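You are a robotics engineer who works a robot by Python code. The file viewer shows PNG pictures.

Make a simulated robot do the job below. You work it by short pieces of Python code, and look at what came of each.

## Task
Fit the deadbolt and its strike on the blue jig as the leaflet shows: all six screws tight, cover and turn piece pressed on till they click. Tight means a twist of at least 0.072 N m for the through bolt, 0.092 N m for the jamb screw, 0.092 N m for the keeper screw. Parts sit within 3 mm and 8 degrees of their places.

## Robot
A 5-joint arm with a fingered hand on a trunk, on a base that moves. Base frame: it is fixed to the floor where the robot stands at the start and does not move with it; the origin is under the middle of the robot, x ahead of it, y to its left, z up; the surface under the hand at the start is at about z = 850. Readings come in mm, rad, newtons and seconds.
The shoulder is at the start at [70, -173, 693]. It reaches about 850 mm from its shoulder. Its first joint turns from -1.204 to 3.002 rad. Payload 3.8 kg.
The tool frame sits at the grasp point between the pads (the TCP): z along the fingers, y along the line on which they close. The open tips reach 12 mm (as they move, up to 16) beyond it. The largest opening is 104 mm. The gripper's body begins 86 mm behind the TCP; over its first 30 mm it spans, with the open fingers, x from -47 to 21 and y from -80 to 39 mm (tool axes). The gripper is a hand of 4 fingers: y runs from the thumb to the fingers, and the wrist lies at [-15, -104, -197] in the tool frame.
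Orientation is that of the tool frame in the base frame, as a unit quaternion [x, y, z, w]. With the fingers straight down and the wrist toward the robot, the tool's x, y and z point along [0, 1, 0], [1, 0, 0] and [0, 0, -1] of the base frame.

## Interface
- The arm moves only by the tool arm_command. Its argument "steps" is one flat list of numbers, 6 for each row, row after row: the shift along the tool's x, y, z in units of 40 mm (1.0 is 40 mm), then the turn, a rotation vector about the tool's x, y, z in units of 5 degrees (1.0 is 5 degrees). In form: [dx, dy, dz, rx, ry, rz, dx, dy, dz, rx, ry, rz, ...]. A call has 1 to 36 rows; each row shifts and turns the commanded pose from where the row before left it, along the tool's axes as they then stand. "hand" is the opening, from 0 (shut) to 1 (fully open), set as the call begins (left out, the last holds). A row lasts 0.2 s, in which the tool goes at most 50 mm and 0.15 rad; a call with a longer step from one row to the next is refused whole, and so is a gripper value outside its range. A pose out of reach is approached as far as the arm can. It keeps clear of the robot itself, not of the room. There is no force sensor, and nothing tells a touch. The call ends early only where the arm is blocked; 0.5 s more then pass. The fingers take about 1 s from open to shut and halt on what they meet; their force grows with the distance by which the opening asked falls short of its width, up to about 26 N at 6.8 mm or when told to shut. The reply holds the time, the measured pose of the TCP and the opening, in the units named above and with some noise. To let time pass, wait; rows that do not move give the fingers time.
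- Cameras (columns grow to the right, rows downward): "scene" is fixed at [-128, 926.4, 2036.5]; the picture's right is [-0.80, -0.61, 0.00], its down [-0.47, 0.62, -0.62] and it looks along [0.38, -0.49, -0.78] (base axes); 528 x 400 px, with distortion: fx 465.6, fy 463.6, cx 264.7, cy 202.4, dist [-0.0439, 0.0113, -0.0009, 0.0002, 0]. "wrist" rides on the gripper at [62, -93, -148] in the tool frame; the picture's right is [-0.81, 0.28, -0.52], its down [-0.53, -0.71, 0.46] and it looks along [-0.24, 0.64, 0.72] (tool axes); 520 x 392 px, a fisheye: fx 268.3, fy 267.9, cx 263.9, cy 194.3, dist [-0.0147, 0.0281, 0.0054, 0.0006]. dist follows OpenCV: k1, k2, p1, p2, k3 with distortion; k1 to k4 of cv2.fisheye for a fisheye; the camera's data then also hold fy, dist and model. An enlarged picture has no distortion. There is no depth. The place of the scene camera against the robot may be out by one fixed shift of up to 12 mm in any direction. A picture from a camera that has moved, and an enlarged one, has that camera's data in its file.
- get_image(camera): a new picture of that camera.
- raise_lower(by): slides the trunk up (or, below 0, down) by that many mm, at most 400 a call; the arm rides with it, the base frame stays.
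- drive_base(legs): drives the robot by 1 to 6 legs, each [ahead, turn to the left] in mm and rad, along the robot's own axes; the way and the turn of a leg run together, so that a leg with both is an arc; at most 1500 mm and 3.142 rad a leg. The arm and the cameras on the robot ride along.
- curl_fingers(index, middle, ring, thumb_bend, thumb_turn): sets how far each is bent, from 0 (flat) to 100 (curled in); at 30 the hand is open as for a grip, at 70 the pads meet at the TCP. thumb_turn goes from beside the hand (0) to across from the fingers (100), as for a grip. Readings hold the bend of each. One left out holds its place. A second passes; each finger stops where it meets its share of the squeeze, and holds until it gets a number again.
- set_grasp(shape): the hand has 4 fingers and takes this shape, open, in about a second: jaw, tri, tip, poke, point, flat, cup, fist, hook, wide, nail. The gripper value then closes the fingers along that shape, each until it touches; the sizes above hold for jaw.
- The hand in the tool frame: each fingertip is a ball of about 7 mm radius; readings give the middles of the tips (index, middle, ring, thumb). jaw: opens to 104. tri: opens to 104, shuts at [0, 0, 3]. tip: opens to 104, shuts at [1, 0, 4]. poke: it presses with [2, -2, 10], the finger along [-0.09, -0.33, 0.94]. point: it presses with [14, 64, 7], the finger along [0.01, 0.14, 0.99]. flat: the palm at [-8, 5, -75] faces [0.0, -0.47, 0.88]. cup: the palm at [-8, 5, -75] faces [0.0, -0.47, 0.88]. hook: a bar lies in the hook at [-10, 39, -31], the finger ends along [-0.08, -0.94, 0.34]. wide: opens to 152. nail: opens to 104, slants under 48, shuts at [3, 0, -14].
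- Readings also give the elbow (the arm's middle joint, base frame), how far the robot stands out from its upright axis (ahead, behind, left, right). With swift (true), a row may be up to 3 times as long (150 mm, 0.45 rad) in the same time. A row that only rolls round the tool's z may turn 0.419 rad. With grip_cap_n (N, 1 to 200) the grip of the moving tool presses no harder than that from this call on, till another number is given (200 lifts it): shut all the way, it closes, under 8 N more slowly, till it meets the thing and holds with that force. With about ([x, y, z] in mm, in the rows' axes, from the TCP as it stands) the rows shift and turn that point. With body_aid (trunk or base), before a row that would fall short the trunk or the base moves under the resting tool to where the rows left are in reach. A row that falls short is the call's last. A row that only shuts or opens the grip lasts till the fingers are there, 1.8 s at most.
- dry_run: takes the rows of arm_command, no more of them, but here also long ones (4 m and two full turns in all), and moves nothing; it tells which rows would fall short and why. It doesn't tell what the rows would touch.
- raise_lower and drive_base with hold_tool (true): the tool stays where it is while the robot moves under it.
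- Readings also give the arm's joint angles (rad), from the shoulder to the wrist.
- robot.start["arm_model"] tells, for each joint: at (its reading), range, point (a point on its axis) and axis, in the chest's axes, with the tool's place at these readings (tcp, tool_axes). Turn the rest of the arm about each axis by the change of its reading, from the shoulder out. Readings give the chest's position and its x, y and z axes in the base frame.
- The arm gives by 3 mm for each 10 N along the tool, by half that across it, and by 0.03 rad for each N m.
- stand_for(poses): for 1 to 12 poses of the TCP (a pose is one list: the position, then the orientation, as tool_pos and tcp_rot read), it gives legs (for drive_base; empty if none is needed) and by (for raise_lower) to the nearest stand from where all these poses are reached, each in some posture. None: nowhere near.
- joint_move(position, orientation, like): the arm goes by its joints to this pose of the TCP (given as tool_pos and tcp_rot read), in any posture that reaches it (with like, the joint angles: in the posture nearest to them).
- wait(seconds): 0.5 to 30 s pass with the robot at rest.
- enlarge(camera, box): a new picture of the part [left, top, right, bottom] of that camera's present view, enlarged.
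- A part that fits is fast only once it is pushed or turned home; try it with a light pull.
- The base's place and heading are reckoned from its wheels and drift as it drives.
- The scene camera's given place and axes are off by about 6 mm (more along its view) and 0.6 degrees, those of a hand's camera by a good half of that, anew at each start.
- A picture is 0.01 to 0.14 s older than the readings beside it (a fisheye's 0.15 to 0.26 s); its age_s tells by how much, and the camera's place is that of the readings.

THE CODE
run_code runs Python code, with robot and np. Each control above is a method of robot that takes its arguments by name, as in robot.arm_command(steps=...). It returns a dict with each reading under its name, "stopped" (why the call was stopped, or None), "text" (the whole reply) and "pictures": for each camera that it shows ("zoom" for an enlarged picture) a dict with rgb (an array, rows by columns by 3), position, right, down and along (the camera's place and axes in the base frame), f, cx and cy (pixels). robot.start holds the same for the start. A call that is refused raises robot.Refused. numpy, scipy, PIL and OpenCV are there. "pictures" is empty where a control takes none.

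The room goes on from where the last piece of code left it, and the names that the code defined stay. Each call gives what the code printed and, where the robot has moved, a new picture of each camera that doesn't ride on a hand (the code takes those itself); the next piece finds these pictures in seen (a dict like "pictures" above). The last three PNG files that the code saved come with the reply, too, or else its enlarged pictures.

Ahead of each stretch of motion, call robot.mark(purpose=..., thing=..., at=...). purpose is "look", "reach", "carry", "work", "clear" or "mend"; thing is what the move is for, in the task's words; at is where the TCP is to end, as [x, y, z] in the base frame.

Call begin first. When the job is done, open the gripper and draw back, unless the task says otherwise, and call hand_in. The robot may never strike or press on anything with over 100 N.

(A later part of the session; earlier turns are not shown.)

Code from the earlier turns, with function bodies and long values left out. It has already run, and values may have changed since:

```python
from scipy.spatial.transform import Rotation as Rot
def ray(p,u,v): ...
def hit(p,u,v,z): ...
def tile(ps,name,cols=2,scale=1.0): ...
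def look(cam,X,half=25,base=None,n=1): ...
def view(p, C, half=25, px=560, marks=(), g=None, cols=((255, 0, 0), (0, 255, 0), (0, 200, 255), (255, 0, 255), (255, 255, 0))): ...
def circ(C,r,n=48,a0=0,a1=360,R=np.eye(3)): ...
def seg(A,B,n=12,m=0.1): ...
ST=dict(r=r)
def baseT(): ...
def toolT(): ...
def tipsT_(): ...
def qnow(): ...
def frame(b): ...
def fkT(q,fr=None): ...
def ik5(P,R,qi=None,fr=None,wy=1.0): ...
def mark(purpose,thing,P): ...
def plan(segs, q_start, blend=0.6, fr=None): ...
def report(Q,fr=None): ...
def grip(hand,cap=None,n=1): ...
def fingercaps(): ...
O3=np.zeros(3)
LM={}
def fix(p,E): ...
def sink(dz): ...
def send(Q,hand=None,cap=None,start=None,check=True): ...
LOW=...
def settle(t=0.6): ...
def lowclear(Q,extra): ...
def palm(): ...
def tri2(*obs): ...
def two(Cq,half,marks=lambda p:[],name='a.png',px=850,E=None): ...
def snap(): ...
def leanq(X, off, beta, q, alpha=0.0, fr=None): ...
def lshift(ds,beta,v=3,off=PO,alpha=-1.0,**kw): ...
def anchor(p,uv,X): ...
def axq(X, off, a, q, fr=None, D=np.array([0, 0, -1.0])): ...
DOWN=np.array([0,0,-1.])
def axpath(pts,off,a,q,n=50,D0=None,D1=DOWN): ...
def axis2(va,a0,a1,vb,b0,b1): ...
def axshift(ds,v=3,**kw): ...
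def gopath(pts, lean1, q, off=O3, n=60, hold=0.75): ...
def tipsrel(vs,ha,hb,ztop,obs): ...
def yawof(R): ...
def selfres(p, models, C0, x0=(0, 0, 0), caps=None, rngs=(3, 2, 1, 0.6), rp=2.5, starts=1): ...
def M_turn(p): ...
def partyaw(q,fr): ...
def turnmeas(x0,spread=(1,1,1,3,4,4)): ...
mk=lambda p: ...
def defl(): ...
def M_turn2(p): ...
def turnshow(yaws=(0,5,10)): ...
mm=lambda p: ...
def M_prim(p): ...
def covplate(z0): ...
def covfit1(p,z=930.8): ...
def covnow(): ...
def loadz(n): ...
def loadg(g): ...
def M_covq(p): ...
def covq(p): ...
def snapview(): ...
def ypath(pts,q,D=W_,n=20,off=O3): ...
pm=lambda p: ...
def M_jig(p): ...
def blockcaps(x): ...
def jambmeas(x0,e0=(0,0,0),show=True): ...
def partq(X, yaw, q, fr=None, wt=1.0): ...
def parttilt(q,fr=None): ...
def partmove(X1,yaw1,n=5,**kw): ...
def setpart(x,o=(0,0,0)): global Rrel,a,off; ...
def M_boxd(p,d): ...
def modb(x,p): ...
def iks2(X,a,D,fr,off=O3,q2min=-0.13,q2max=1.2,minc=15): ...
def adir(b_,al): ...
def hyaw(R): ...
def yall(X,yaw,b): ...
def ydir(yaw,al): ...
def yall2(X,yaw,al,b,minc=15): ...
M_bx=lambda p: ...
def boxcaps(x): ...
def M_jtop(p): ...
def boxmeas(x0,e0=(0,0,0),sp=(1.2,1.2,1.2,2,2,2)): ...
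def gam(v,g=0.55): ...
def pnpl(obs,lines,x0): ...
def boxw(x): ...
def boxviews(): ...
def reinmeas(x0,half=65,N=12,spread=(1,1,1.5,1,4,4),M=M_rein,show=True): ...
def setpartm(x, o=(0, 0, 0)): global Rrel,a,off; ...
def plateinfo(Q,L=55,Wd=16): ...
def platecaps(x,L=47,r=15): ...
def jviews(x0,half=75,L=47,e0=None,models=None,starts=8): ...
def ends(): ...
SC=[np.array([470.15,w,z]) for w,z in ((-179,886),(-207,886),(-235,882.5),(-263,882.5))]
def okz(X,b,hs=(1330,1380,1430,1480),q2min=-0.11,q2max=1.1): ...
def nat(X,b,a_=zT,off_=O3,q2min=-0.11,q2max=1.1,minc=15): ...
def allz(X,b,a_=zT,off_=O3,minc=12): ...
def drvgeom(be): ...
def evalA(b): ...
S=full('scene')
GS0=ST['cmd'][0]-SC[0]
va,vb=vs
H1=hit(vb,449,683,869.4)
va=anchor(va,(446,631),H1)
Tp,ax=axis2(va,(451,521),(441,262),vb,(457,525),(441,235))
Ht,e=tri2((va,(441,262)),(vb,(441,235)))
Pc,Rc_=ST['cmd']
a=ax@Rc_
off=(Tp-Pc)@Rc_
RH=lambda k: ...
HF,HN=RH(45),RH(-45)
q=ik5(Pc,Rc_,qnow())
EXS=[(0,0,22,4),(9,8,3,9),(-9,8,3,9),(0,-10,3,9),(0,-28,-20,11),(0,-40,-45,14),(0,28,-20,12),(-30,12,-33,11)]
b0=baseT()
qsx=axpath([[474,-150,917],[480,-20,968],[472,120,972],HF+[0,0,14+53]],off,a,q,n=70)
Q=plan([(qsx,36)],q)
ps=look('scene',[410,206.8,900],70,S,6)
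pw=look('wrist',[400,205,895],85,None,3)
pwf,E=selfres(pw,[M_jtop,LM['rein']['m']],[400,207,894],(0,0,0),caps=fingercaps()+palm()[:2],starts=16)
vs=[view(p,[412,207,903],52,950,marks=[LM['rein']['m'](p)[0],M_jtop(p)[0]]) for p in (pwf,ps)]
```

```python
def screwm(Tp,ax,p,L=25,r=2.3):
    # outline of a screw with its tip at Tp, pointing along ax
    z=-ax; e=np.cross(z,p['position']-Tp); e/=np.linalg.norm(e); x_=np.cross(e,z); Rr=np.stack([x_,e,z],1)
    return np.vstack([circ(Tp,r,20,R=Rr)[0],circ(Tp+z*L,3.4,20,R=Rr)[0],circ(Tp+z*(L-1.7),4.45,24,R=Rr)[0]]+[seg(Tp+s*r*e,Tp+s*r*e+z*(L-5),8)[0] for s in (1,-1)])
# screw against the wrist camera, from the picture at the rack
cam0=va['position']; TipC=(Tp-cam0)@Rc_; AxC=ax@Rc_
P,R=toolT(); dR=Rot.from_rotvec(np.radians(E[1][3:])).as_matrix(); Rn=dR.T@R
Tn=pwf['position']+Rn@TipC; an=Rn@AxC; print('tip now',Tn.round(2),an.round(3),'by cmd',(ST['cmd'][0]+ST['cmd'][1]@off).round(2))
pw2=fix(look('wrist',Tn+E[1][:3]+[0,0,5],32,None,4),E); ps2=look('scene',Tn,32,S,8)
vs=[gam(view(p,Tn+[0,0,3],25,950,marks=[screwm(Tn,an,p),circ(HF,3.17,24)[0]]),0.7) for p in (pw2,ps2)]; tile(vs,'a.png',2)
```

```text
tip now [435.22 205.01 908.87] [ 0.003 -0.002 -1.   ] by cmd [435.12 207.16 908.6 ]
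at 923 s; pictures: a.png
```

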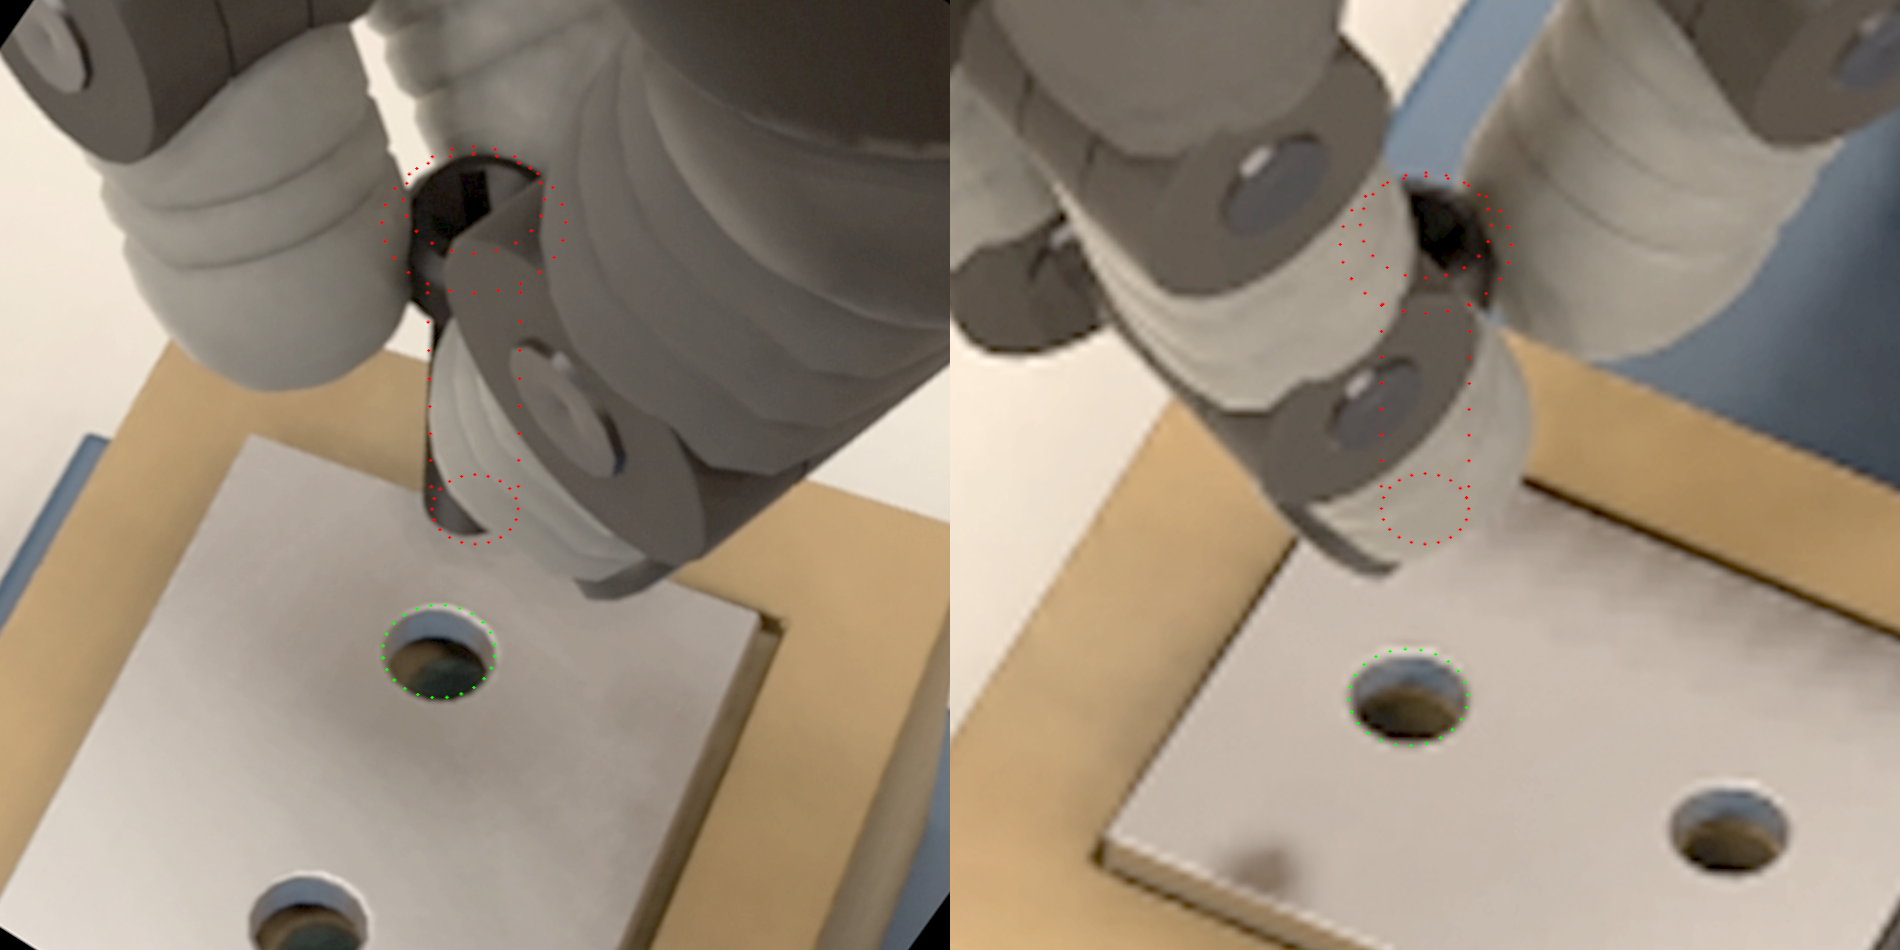

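```python
va,vb=vs
Ht,e=tri2((va,(485,212)),(vb,(461,232))); print('head',Ht.round(2),np.round(e,2))
def tipfrom(va,uv,Ht,L=25.0):
    d=ray(va,*uv); c=va['position']-Ht; b_=c@d; s=-b_+np.sqrt(b_*b_-c@c+L*L); return va['position']+s*d
Tp=tipfrom(va,(465,499),Ht); ax=(Tp-Ht)/25; print(Tp.round(2),ax.round(3))
Tp=Tp*0.7+Tn*0.3; ax=ax*0.7+an*0.3; ax/=np.linalg.norm(ax)
Pc,Rc_=ST['cmd']; a=ax@Rc_; off=(Tp-Pc)@Rc_; q=ik5(Pc,Rc_,qnow())
WF=np.array([435.15,206.9,894.6])
qsx=axpath([WF+[0,0,7],WF+[0,0,2.0]],off,a,q,n=14); Q=plan([(qsx,6)],q); report(Q)
send(Q); settle(0.5); print(ST['r']['fingertips'])
def holeviews(Hc,half=18,dz=8,models=None,marks=lambda p:[],starts=6,g=0.7):
    ps2=look('scene',Hc+[0,0,dz],half*1.4,S,8); pw=look('wrist',Hc*0.5+np.array([390,207,895])*0.5,62,None,3)
    pwf,E=selfres(pw,models or [M_jtop,LM['rein']['m']],Hc,ST['E'][1][:3],caps=fingercaps()+palm()[:2],starts=starts); ST['E']=E
    pw2=fix(look('wrist',Hc+E[1][:3]+[0,0,dz],half*1.4,None,4),E)
    vs=[gam(view(p,Hc+[0,0,dz],half,950,marks=marks(p)),g) for p in (pw2,ps2)]; tile(vs,'a.png',2); return vs
vs=holeviews(WF,20,11,marks=lambda p:[screwm(WF+[0,0,2],DOWN,p,r=2.2),circ(HF,3.17,24)[0]])
```

```text
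head [436.1  204.74 932.15] [0.1 0.1]
[436.79 206.18 907.2 ] [ 0.028  0.058 -0.998]
rows 4 clear (88, 'leaflet2') end [433.5 205.  922.3] [53.    1.92  2.  ] [ 0.71  0.1   0.71 -0.73  0.11]
t 924.5 tool [433.43 203.99 922.94] ypr [53.1   1.91  2.03] gap 0.9 base [-103.6  -304.11   61.62 1420.84]
[[8.5, 6.8, 4.4], [-9.2, 8.1, 3.6], [-24.7, -6.7, -59.8], [0.2, -8.8, 2.3]]
selfres [-0.83  0.3   1.52 -0.01 -0.01  0.09] score 0.89 n 242
at 925 s; pictures: scene, a.png
```

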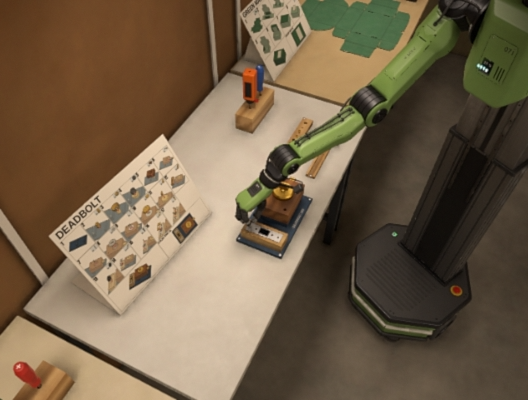

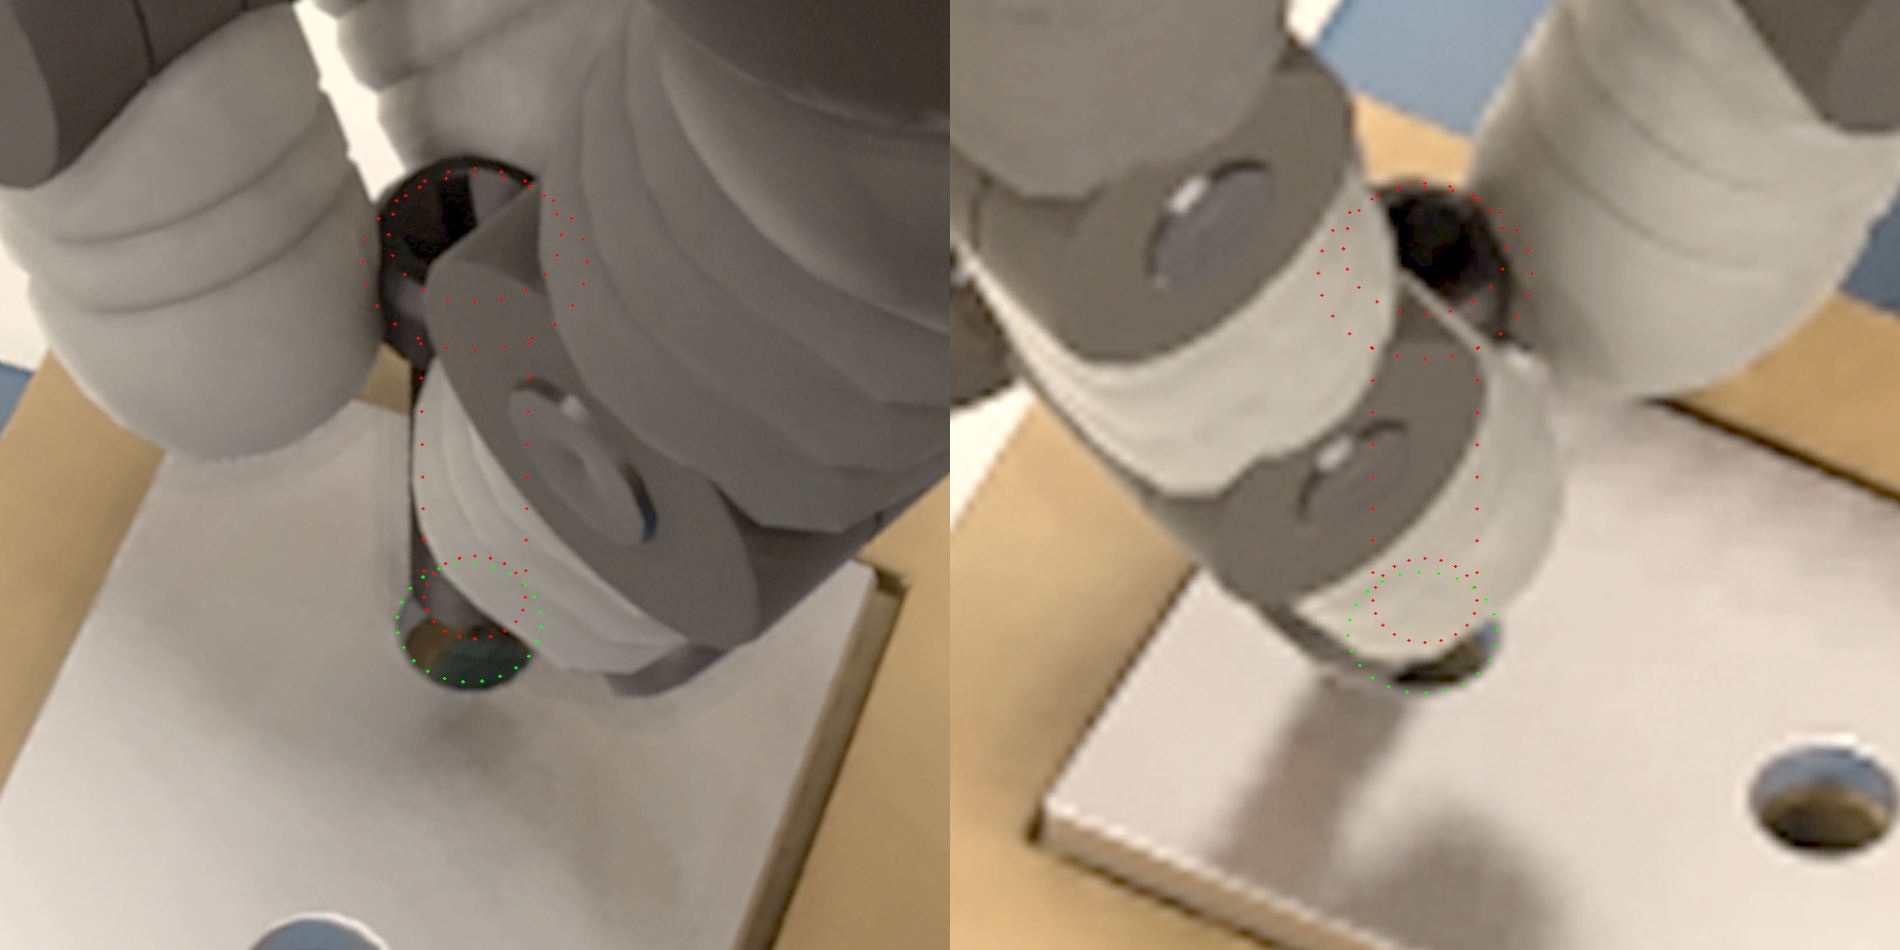

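```python
axshift([[-0.6,-0.2,-1.0],[0,0,-5.0]],v=1.7); settle(0.5); defl()
vs=holeviews(WF,20,11,marks=lambda p:[screwm(WF+[0,0,-4],DOWN,p,r=2.36)[20:],circ(HF,3.17,24)[0]])
```

```text
t 926.3 tool [433.12 203.95 916.24] ypr [53.21  1.96  2.14] gap 0.1 base [-103.62 -304.2    61.62 1420.84]
cmd [432.89 204.79 916.32] defl [ 0.23 -0.83 -0.18] tips [[8.3, 5.4, 4.3], [-7.9, 5.3, 4.3], [-24.7, -6.7, -59.8], [1.5, -5.7, 2.4]] [70.0, 70.0, 98.0, 71.0, 100.0]
selfres [-0.09  0.37 -0.15 -0.    0.   -0.12] score 0.9 n 219
at 927 s; pictures: scene, a.png
```

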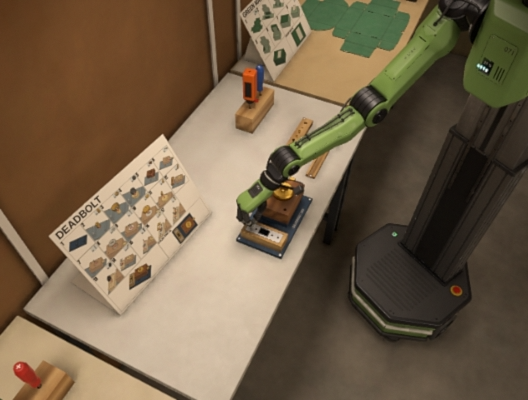

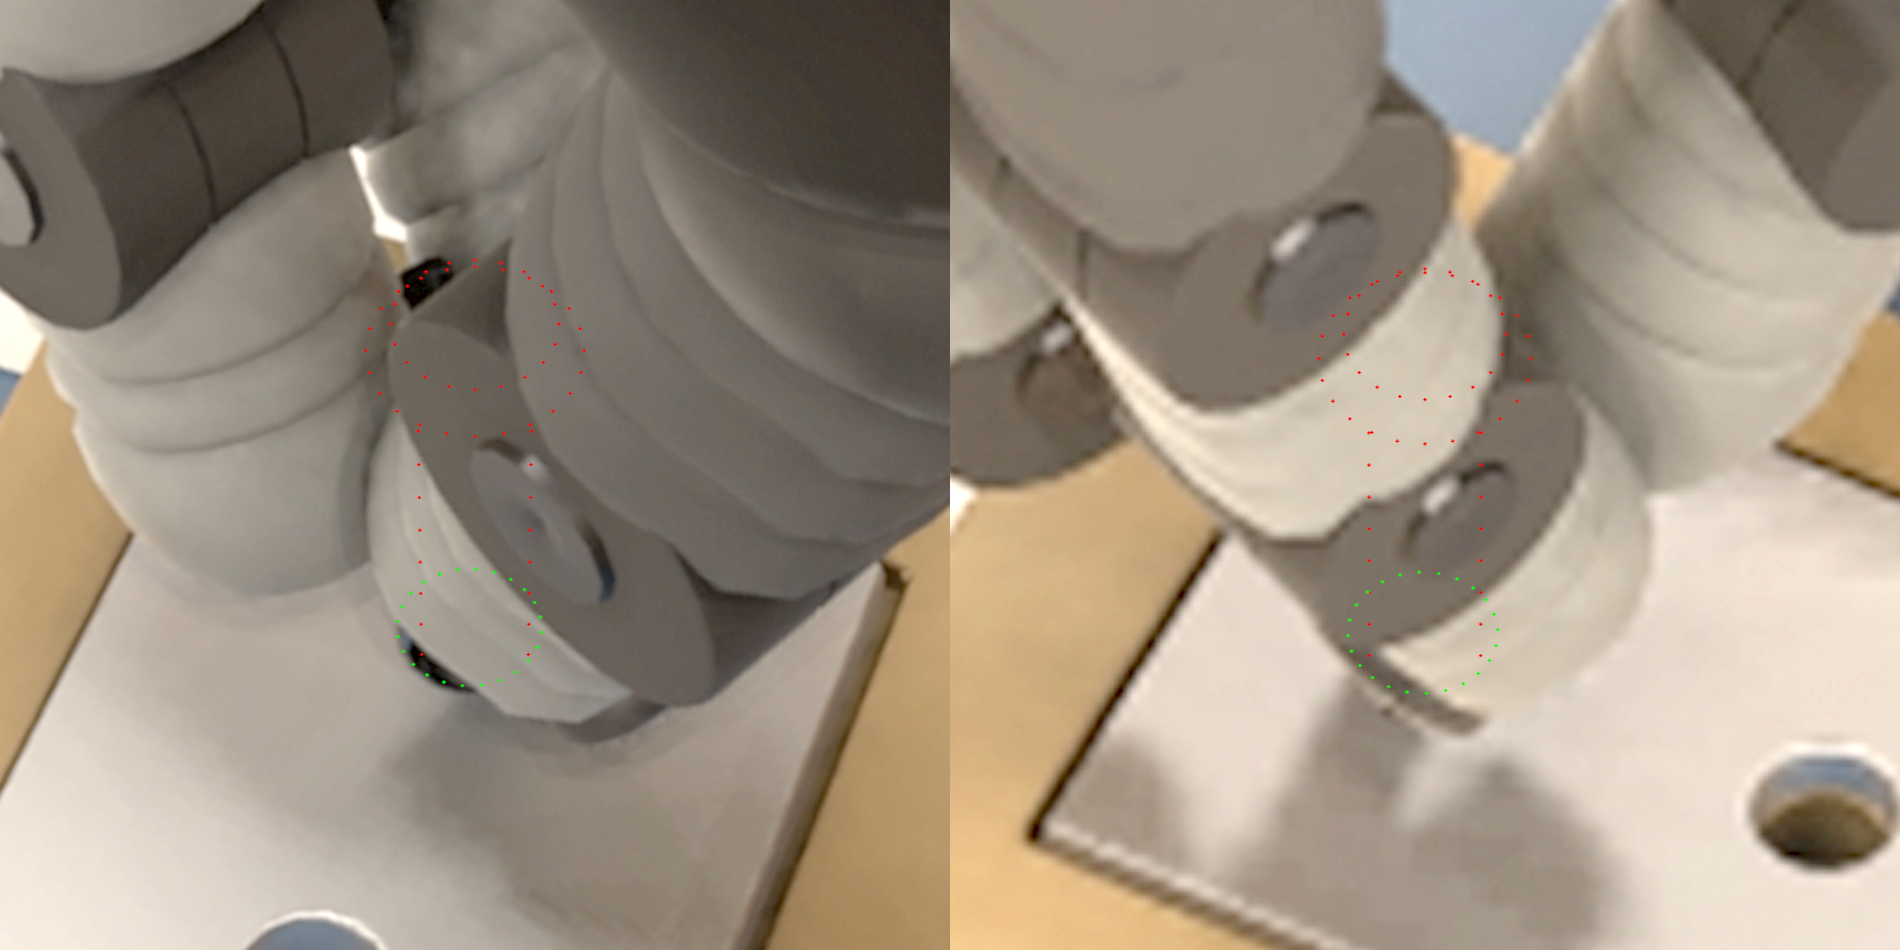

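```python
ps2=look('scene',WF+[0,0,15],45,S,8); pw2=fix(look('wrist',WF+[0,0,15],45,None,6),ST['E'])
vs=[gam(view(p,WF+[0,0,15],36,950,marks=[tipsT_()[[0,1,3]]]),0.5) for p in (pw2,ps2)]; tile(vs,'a.png',2)
tile([gam(view(pw2,WF+[0,0,20],8,800),0.35),gam(view(pw2,WF+[0,0,0],8,800),0.35)],'b.png',2)
```

```text
at 927 s; pictures: a.png, b.png
```

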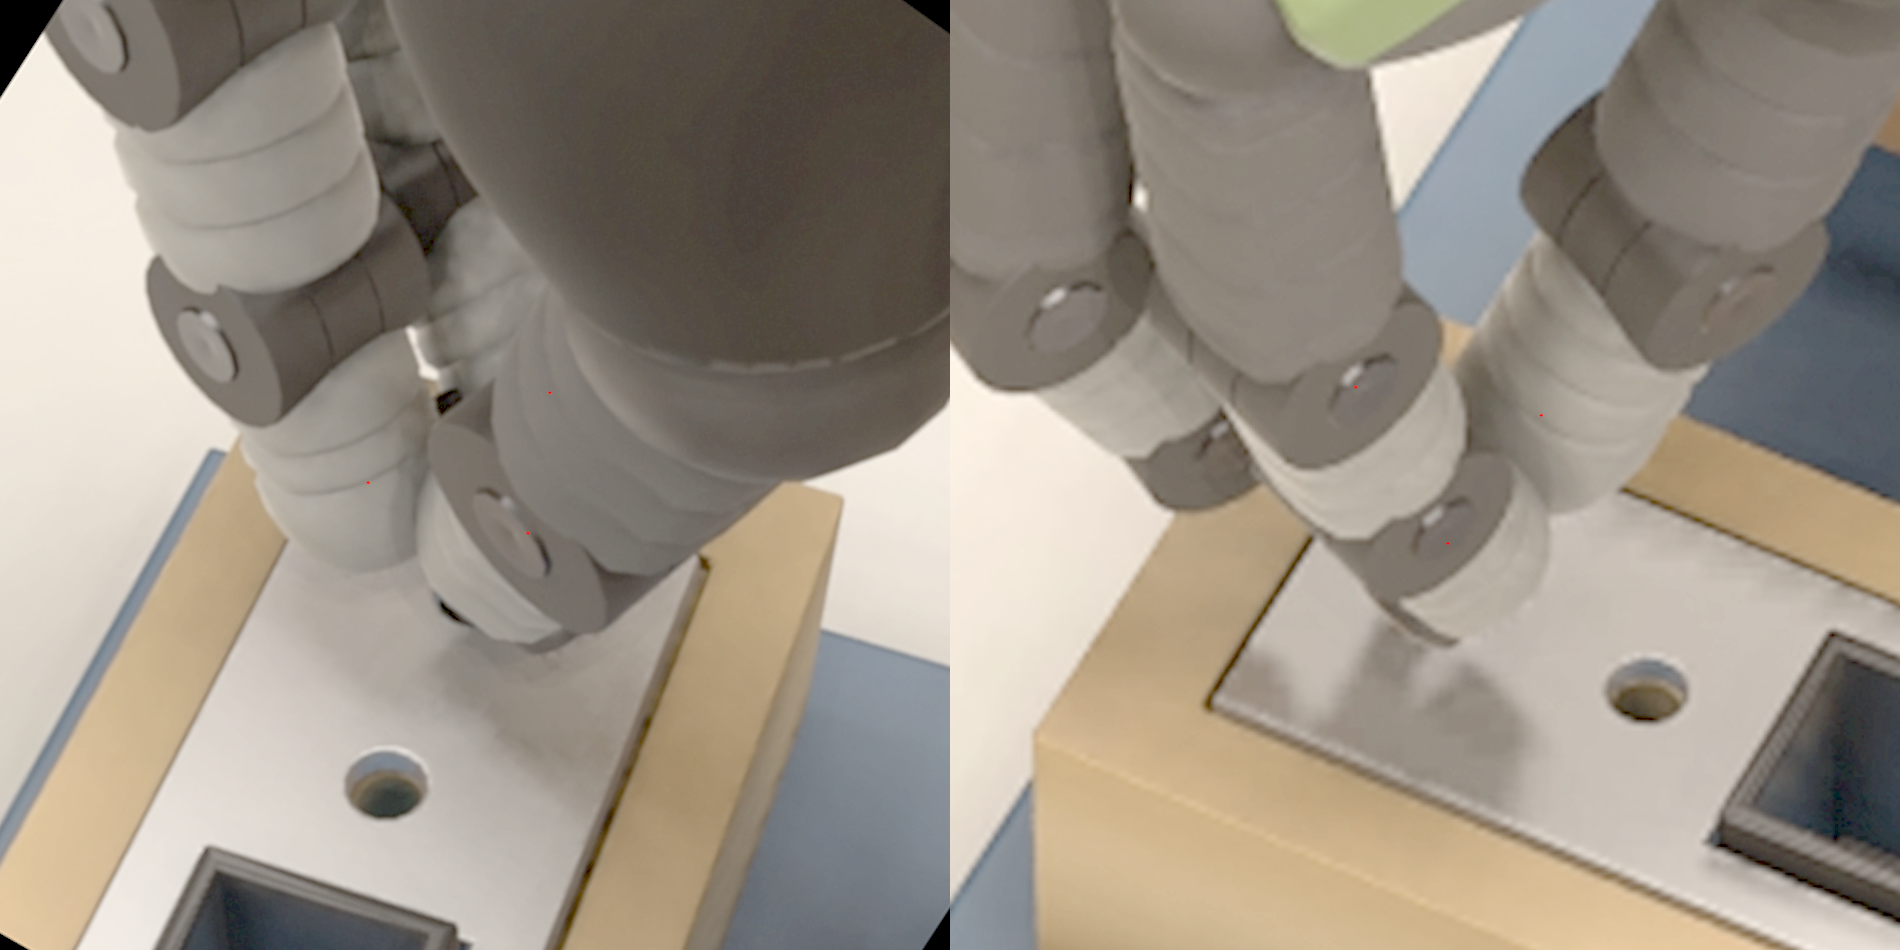

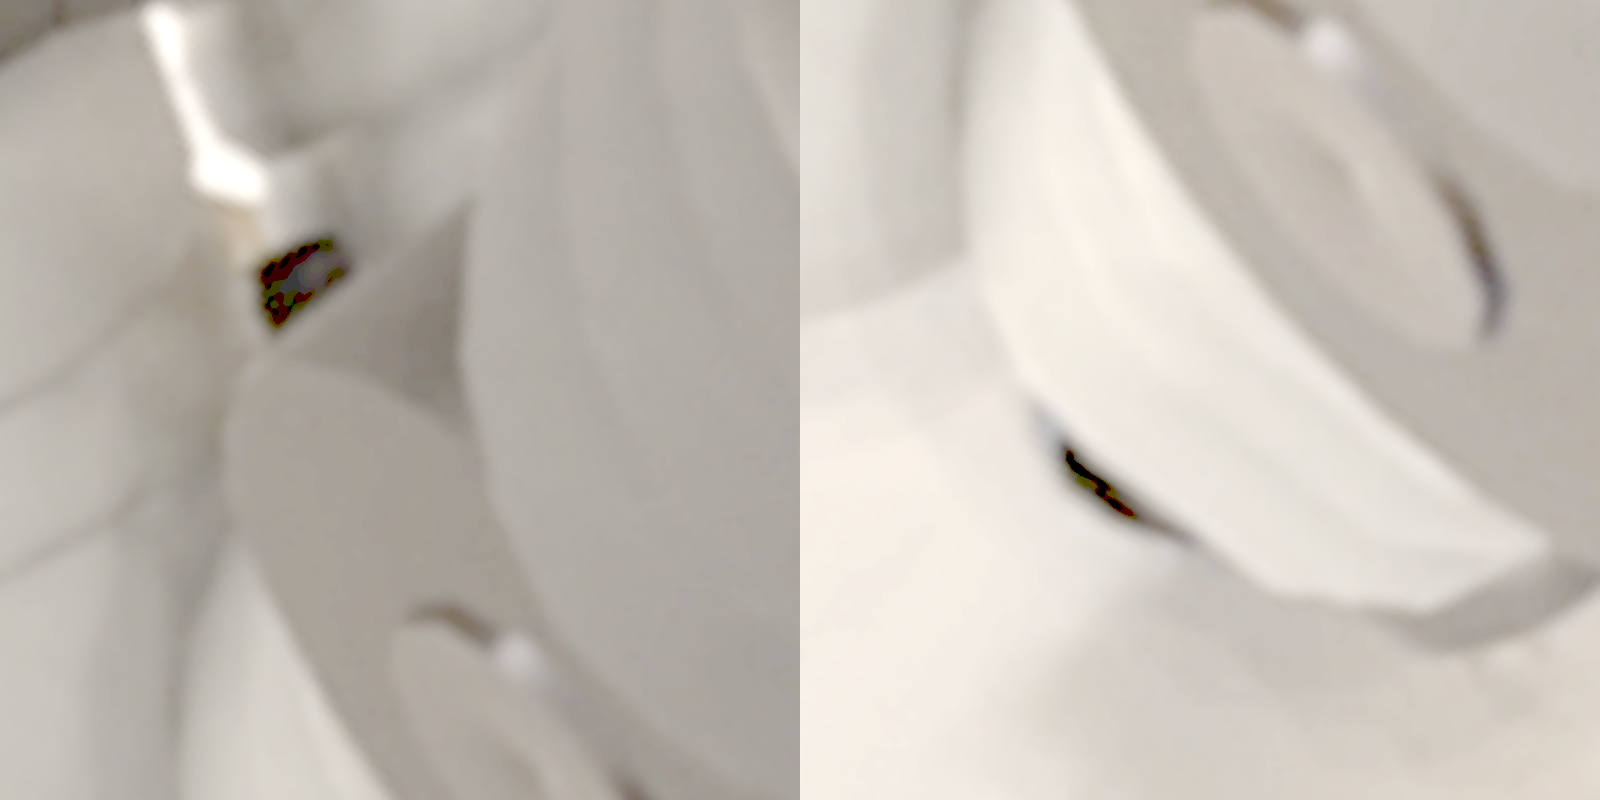

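```python
grip(6/104,n=2); settle(0.7); print(ST['r']['fingertips'])
vs=holeviews(WF,20,11,marks=lambda p:[screwm(WF+[0,0,-4],DOWN,p,r=2.36)[20:],circ(HF,3.17,24)[0]])
```

```text
t 927.8 tool [433.22 203.93 916.24] ypr [53.21  1.96  2.14] gap 7.7 base [-103.62 -304.2    61.62 1420.84]
[[8.4, 9.8, 4.0], [-7.7, 9.3, 3.7], [-25.5, -7.1, -56.3], [-0.7, -10.7, 2.7]] [68.0, 68.0, 95.0, 67.0, 100.0]
[[8.4, 9.8, 4.0], [-7.7, 9.3, 3.7], [-25.5, -7.1, -56.3], [-0.7, -10.7, 2.7]]
selfres [-0.26  0.43  0.1  -0.01 -0.01 -0.06] score 0.86 n 239
at 929 s; pictures: scene, a.png
```

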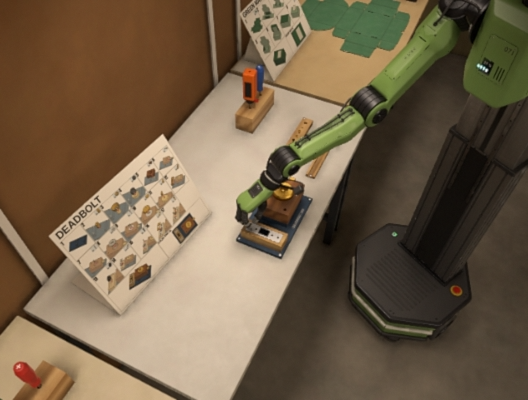

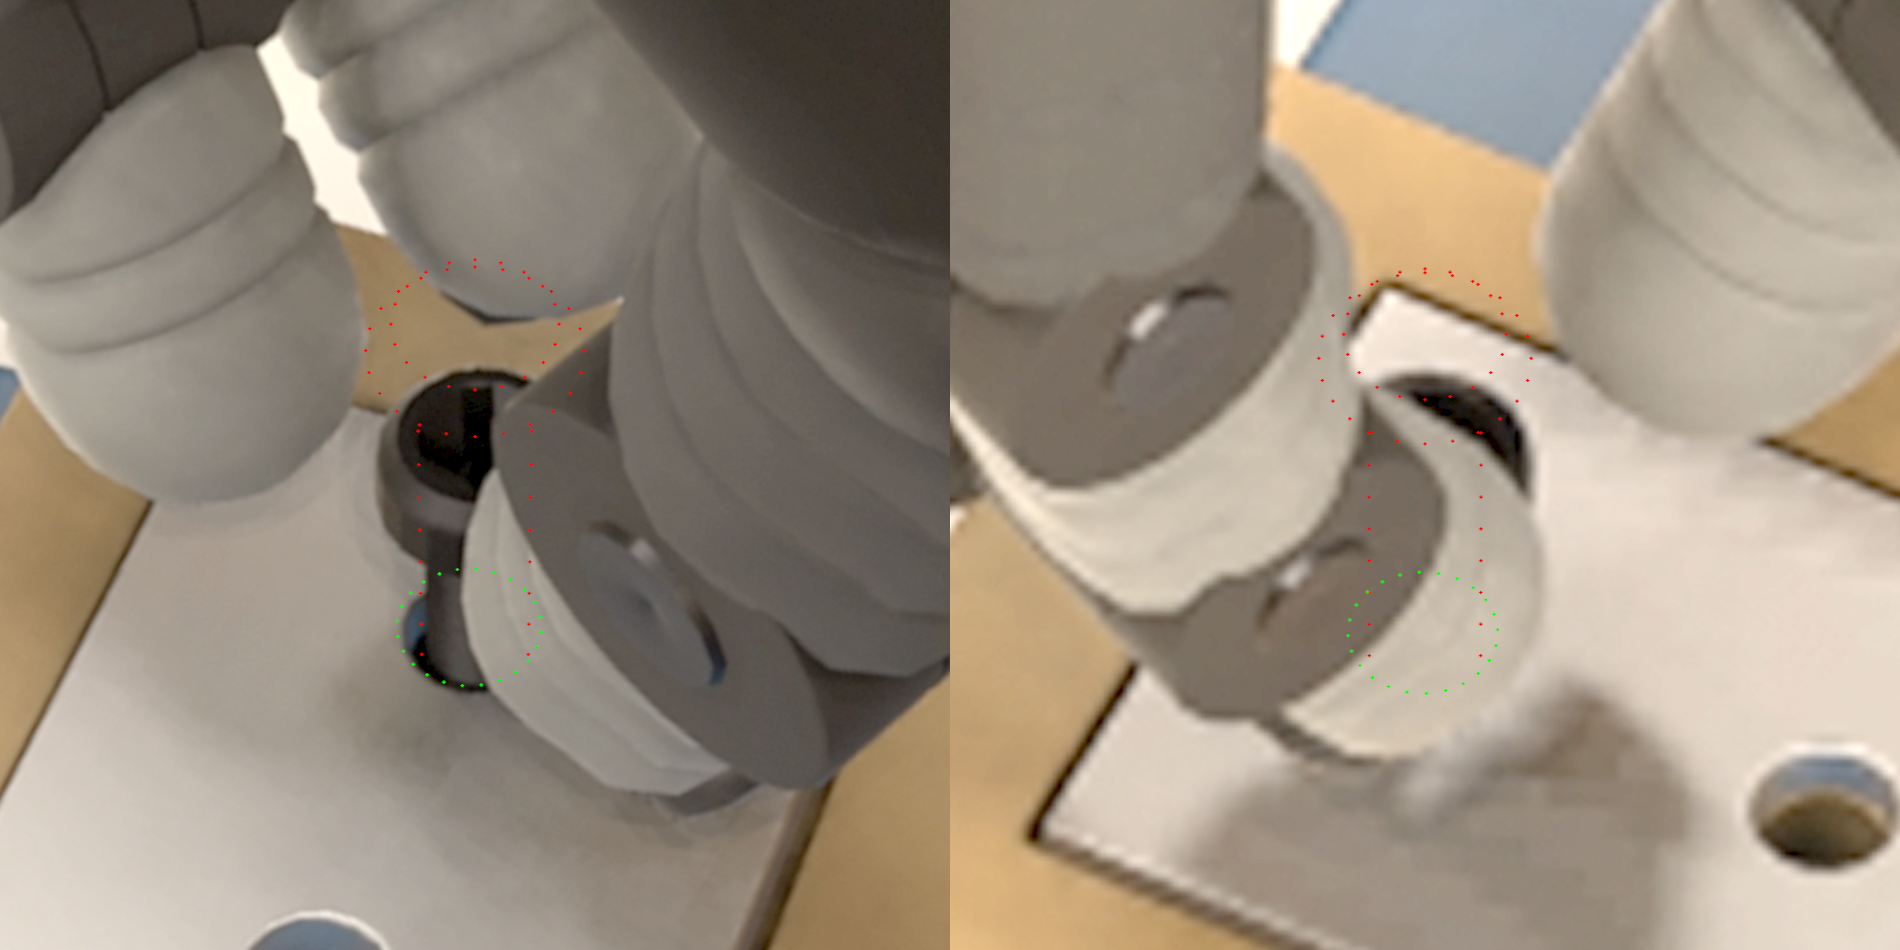

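```python
LOW['sF']=([430,201,850.],[441,213,910]); LOW['rack']=([448,-345,850.],[492,-195,887])
EXO=[(9,14,4,9),(-9,14,4,9),(0,-15,3,9),(0,-32,-20,11),(0,-42,-45,14),(0,32,-20,12),(-30,12,-33,11)]
q=ik5(*ST['cmd'],qnow()); G=SC[1]+GS0+[0.3,0.5,3.0]; P0=ST['cmd'][0]
qsx=gopath([P0+[3,-1,22],[468,150,975],[484,20,982],[474,-140,950],G+[0,2,22]],(0,-3),q); qs2=gopath([G],(0,-3),qsx[-1],n=8)
Q=plan([(qsx,40),(qs2,8)],q); report(Q); print([lowclear([q_],EXO) for q_ in Q])
mark('clear','jamb screw',P0+[3,-1,22]); send(Q[:3],hand=14/104) if False else None
mark('reach','jamb screw',G)
send(Q,hand=14/104); settle(0.5); defl()
ST['E']=(SC[1].copy(),np.zeros(6))
vs=two(SC[1]+[0,0,0],26,marks=lambda p:[tipsT_()[[0,1,3]],circ(SC[1]-[0,0,1.7],4.45,24)[0]],px=900)
```

```text
from lean -0.3 -2.8 yaw -> 5.9
from lean 0.0 -3.0 yaw -> 12.7
rows 19 clear (74, 'leaflet2') end [ 467.9 -209.7  888.9] [12.69  2.93  0.66] [-0.39  0.73  1.75 -0.99  1.27]
[5.9, 24.4, 21.5, 25.7, 33.1, 35.2, 42.8, 50.3, 73.3, 99.2, 72.3, 39.3, 20.1, 11.5, 6.9, 2.7, -1.7, -6.4, -9.0]
t 932.8 tool [ 468.78 -210.36  890.44] ypr [12.83  3.07  0.85] gap 14.8 base [-103.54 -304.32   61.62 1420.84]
cmd [ 467.94 -209.72  888.89] defl [ 0.59 -0.9   1.35] tips [[9.7, 13.7, 4.4], [-8.3, 13.5, 3.7], [-25.5, -7.1, -56.3], [0.2, -15.0, 2.9]] [65.0, 65.0, 95.0, 65.0, 100.0]
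at 933 s; pictures: scene, a.png
```

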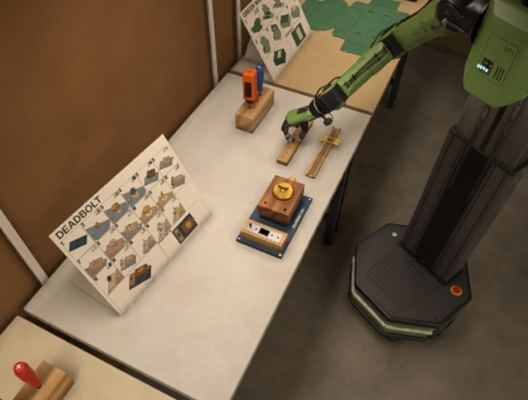

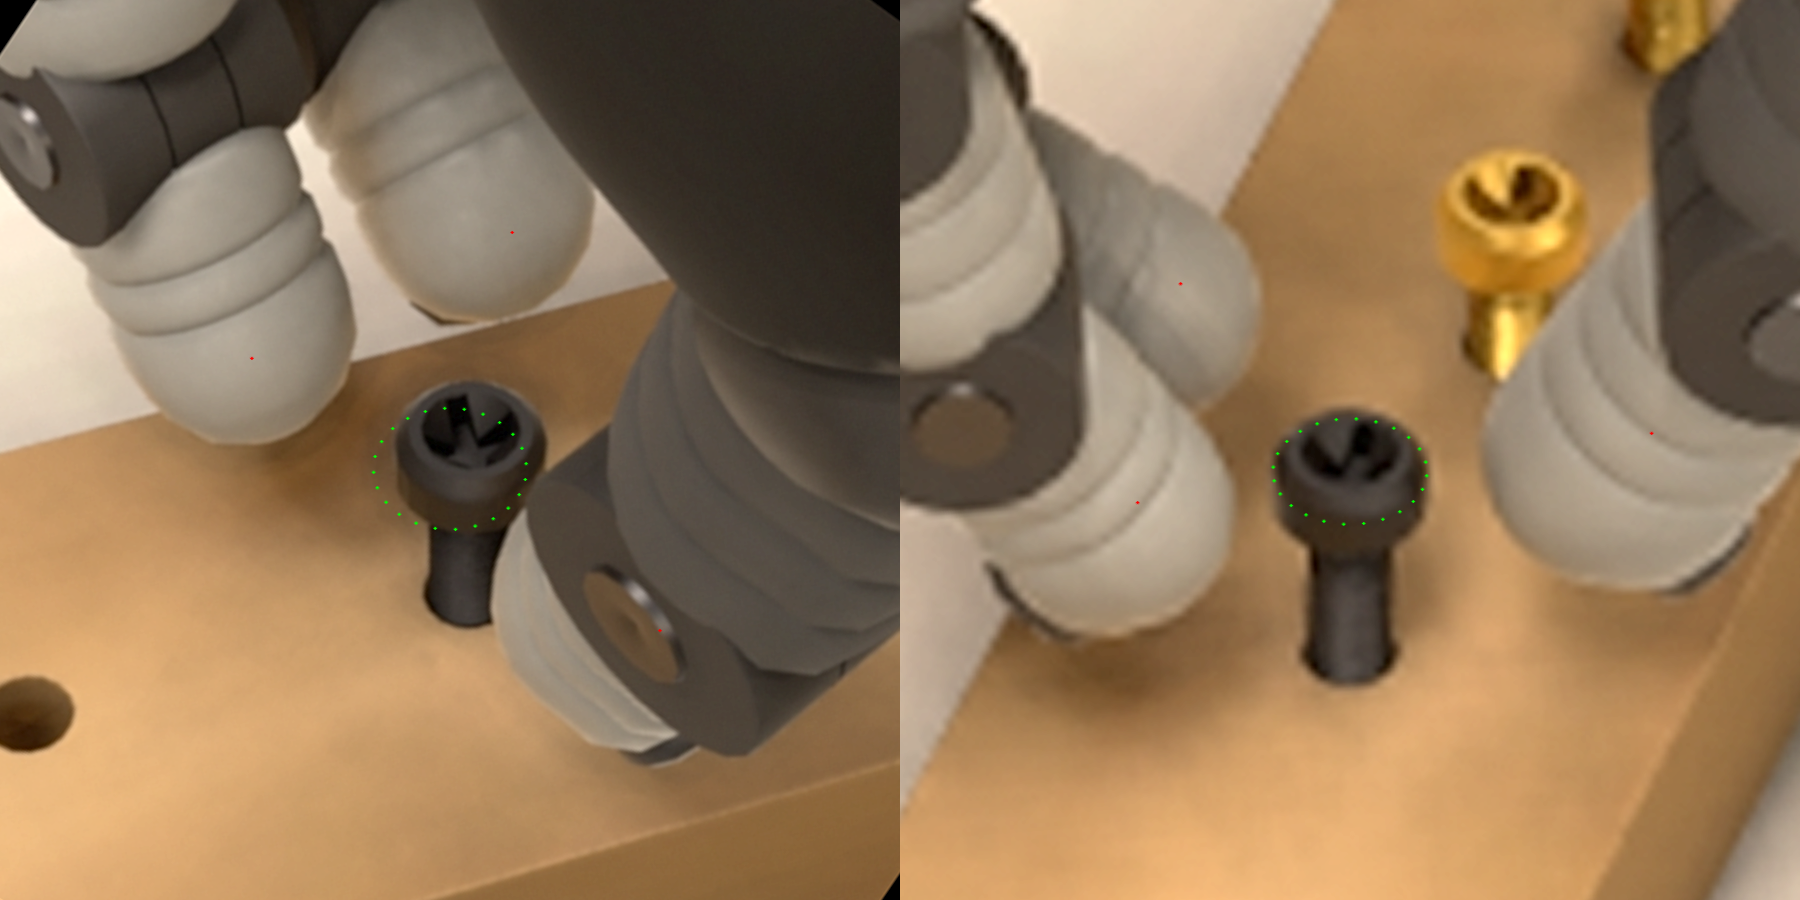

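```python
o,Rh=tipsrel(vs,(471,423),(451,445),886.2,[((239,325),(214,519)),((479,208),(247,303)),((618,612),(712,462))])
print('reported',((tipsT_()[[0,1,3]]-(SC[1]-[0,0,3.2]))@Rh).round(1))
```

```text
head [ 470.12 -207.19  886.2 ]
index [ 480.9  -196.46  886.69] 0.23 [ 8.1 12.9 -3.7]
middle [ 484.63 -212.8   887.71] 0.18 [-8.7 12.9 -4.7]
thumb [ 455.15 -210.57  886.3 ] 0.28 [  0.  -15.4  -3.3]
reported [[  6.5  11.5  -3.8]
 [-11.5  11.3  -4.5]
 [ -3.  -17.2  -3.7]]
at 933 s; pictures: none, as the robot has not moved
```

```python
d=0.2*Rh[:,0]-0.5*Rh[:,1]; d[2]=-4.1
lshift([d,[0,0,-0.01]],0,v=2.5,off=O3,alpha=-3); defl()
grip(0,cap=2.5); settle(0.5); print(ST['r']['finger_gap'],ST['r']['fingertips']); GS1=ST['cmd'][0]-SC[1]; print(GS1)
mark('carry','jamb screw',HN+[0,0,20])
lshift([[0,0,5],[0,0,17]],0,v=5.7,off=O3,alpha=-3); settle(0.5); print(ST['r']['finger_gap'],ST['r']['fingertips'])
vs=two(SC[1]+[0,0,4],28,px=900)
```

```text
t 933.9 tool [ 468.27 -209.34  885.54] ypr [13.91  2.9   0.88] gap 14.8 base [-103.56 -304.42   61.62 1420.84]
cmd [ 467.4  -209.63  884.78] defl [0.87 0.29 0.76] tips [[9.7, 13.7, 4.4], [-8.3, 13.5, 3.7], [-25.5, -7.1, -56.3], [0.2, -15.0, 2.9]] [65.0, 65.0, 95.0, 65.0, 100.0]
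t 935.0 tool [ 468.23 -209.03  885.84] ypr [13.91  2.9   0.88] gap 2.4 base [-103.54 -304.32   61.62 1420.84]
[[8.6, 8.2, 4.6], [-8.7, 6.8, 4.2], [-24.5, -6.9, -57.1], [0.0, -7.9, 2.5]] [68.0, 70.0, 96.0, 68.0, 100.0]
0.0 [[8.4, 6.6, 3.8], [-7.7, 5.2, 4.2], [-25.0, -6.3, -59.1], [-0.1, -9.2, 4.6]]
[-2.747 -2.631 -1.224]
t 936.6 tool [ 468.23 -208.01  908.44] ypr [7.3  2.94 0.71] gap 0.0 base [-103.52 -304.22   61.62 1420.84]
0.0 [[8.4, 6.6, 3.8], [-7.7, 5.2, 4.2], [-25.0, -6.3, -59.1], [0.4, -8.6, 3.4]]
at 937 s; pictures: scene, a.png
```

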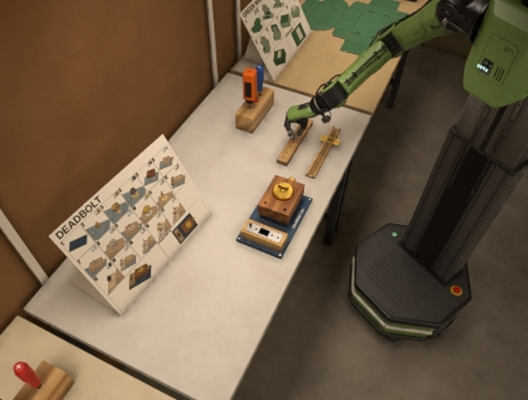

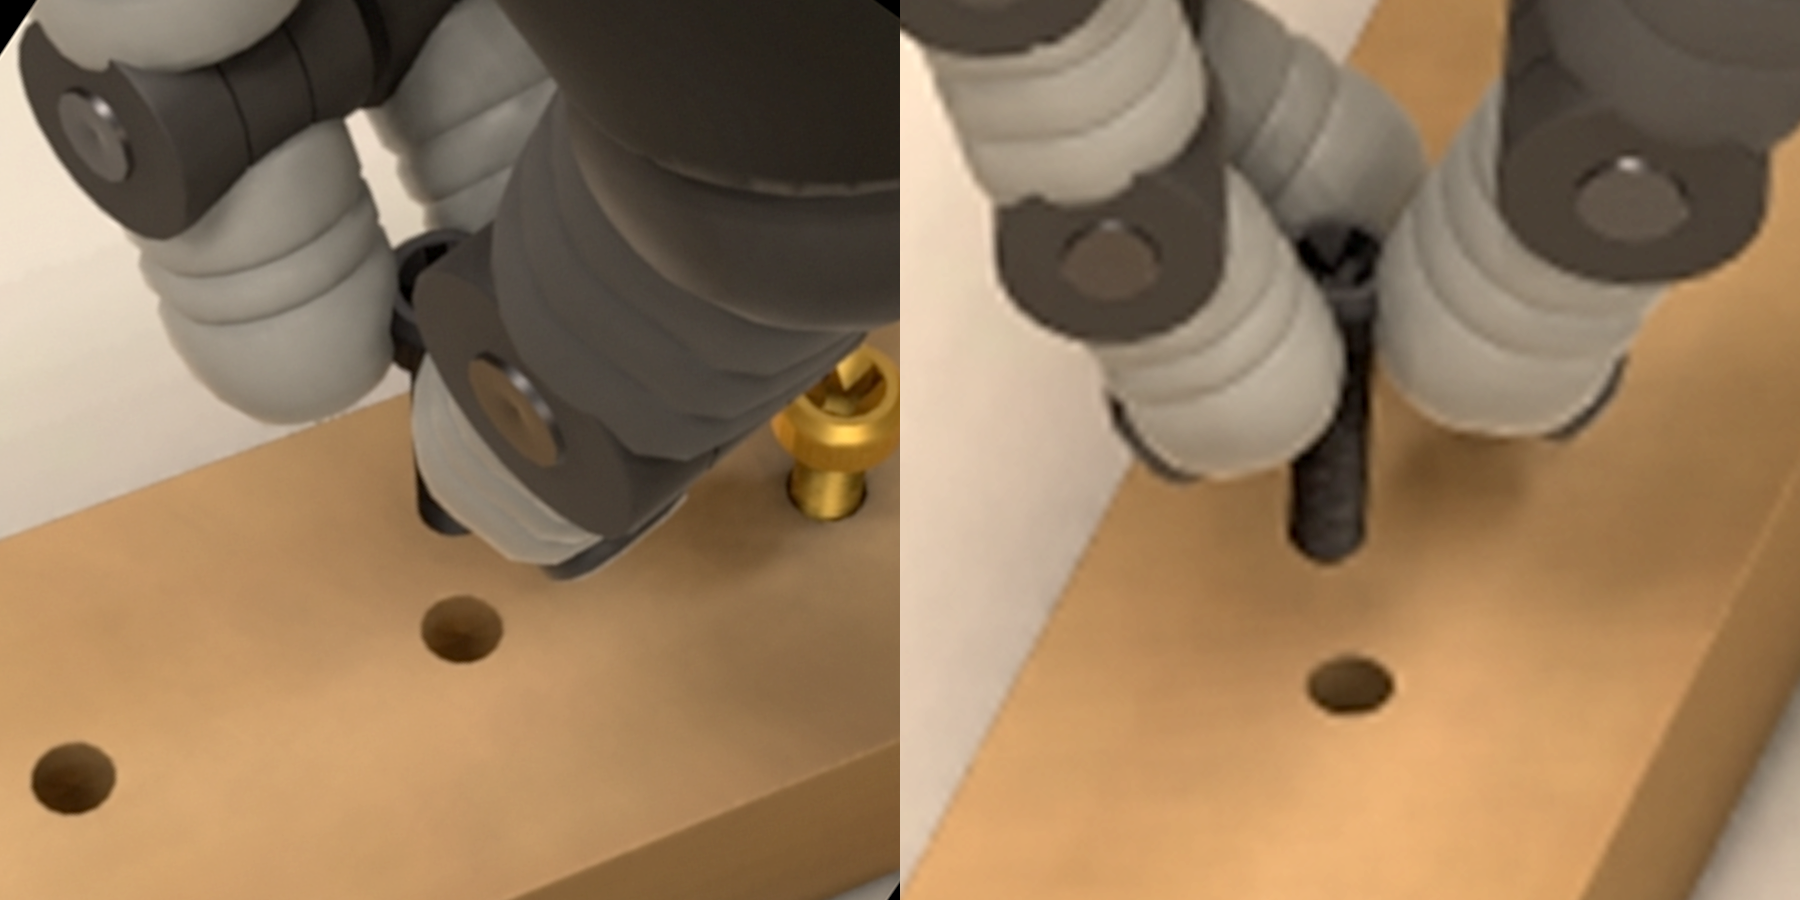

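```python
va,vb=vs; H1=hit(vb,450,685,869.4); print(H1); va=anchor(va,(462,629),H1)
Tp,ax=axis2(va,(450,507),(448,274),vb,(426,535),(439,255)); Ht,e=tri2((va,(448,274)),(vb,(439,255))); print('head',Ht.round(2),e,'len',np.linalg.norm(Ht-Tp))
Pc,Rc_=ST['cmd']; a=ax@Rc_; off=(Tp-Pc)@Rc_; print(a,off); TipC=(Tp-va['position'])@Rc_; AxC=ax@Rc_
WN=np.array([345.2,206.7,894.6])
q=ik5(Pc,Rc_,qnow())
qsx=axpath([[462,-180,915],[385,-60,965],[318,60,968],[322,165,950],WN+[0,2,14]],off,a,q,n=70); qs2=axpath([WN+[0,1.0,7]],off,a,qsx[-1],n=6)
Q=plan([(qsx,36),(qs2,8)],q); report(Q)
for q_ in Q: P,R=fkT(q_); print((P+R@off).round(),round(yawof(R)),q_.round(2),lowclear([q_],EXS))
```

```text
[ 470.246 -207.359  869.4  ]
tip [ 471.73 -207.15  882.01] [0.04 0.04] dir [ 0.044 -0.025 -0.999]
head [ 470.78 -206.57  906.84] [np.float64(0.16827061734128393), np.float64(0.16827061734095822)] len 24.863121180338073
[-0.031 -0.012  0.999] [ 1.917  3.306 24.978]
rows 18 clear (111, 'table') end [345.7 203.2 926.5] [59.16 -1.18  1.48] [ 0.53  0.    1.06 -0.94  0.05]
[ 470. -202.  889.] 6 [-0.37  0.74  1.84 -1.17  1.35] 1.2
[ 464. -186.  907.] 5 [-0.33  0.72  1.89 -1.27  1.34] 19.9
[ 454. -164.  927.] 6 [-0.28  0.69  1.95 -1.36  1.28] 47.9
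[ 439. -137.  944.] 10 [-0.23  0.64  2.   -1.41  1.16] 78.0
[ 421. -111.  954.] 16 [-0.18  0.58  2.04 -1.43  1.03] 94.2
[403. -85. 961.] 22 [-0.13  0.51  2.06 -1.43  0.89] 76.2
[384. -59. 965.] 28 [-0.09  0.43  2.06 -1.43  0.75] 60.1
[365. -32. 967.] 34 [-0.05  0.35  2.05 -1.42  0.6 ] 48.4
[346.  -3. 968.] 40 [ 0.    0.26  2.03 -1.41  0.46] 32.9
[330.  28. 968.] 46 [ 0.06  0.18  1.98 -1.4   0.33] 21.9
[319.  61. 968.] 51 [ 0.13  0.11  1.9  -1.38  0.22] 24.7
[314.  95. 966.] 54 [ 0.21  0.06  1.8  -1.35  0.14] 27.4
[316. 130. 961.] 57 [ 0.29  0.02  1.66 -1.29  0.09] 30.2
[322. 162. 950.] 59 [ 0.37  0.01  1.5  -1.21  0.06] 21.6
[332. 186. 933.] 59 [ 0.45 -0.    1.32 -1.11  0.05] 24.1
[340. 201. 918.] 59 [ 0.5   0.    1.17 -1.02  0.05] 17.6
[345. 209. 908.] 59 [ 0.54  0.    1.08 -0.96  0.05] 8.3
[345. 208. 902.] 59 [ 0.53  0.    1.06 -0.94  0.05] 1.5
at 937 s; pictures: none, as the robot has not moved
```

```python
send(Q); settle(0.6); print(ST['r']['finger_gap'],ST['r']['fingertips'])
ST['E']=(WN.copy(),np.array([-0.3,0.4,1.0,0,0,0]))
vs=holeviews(WN,22,14,marks=lambda p:[screwm(WN+[0,1,7],DOWN,p,r=2.36),circ(HN,3.17,24)[0]],starts=12)
P,R=toolT(); Rn=Rot.from_rotvec(np.radians(ST['E'][1][3:])).as_matrix().T@R; Tn=vs[0]['position']+Rn@TipC; print('tip by the earlier picture',Tn.round(2),(Rn@AxC).round(3))
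```

```text
t 941.2 tool [346.6  203.12 926.74] ypr [59.17 -1.17  1.43] gap 0.0 base [-103.68 -304.5    61.62 1420.84]
0.0 [[8.4, 6.6, 3.8], [-7.7, 5.2, 4.2], [-25.0, -6.3, -59.1], [0.4, -8.6, 3.4]]
selfres [-2.83  0.45  3.49  0.01 -0.   -0.03] score 0.74 n 84
tip by the earlier picture [348.63 207.14 898.71] [ 0.    -0.001 -1.   ]
at 942 s; pictures: scene, a.png
```

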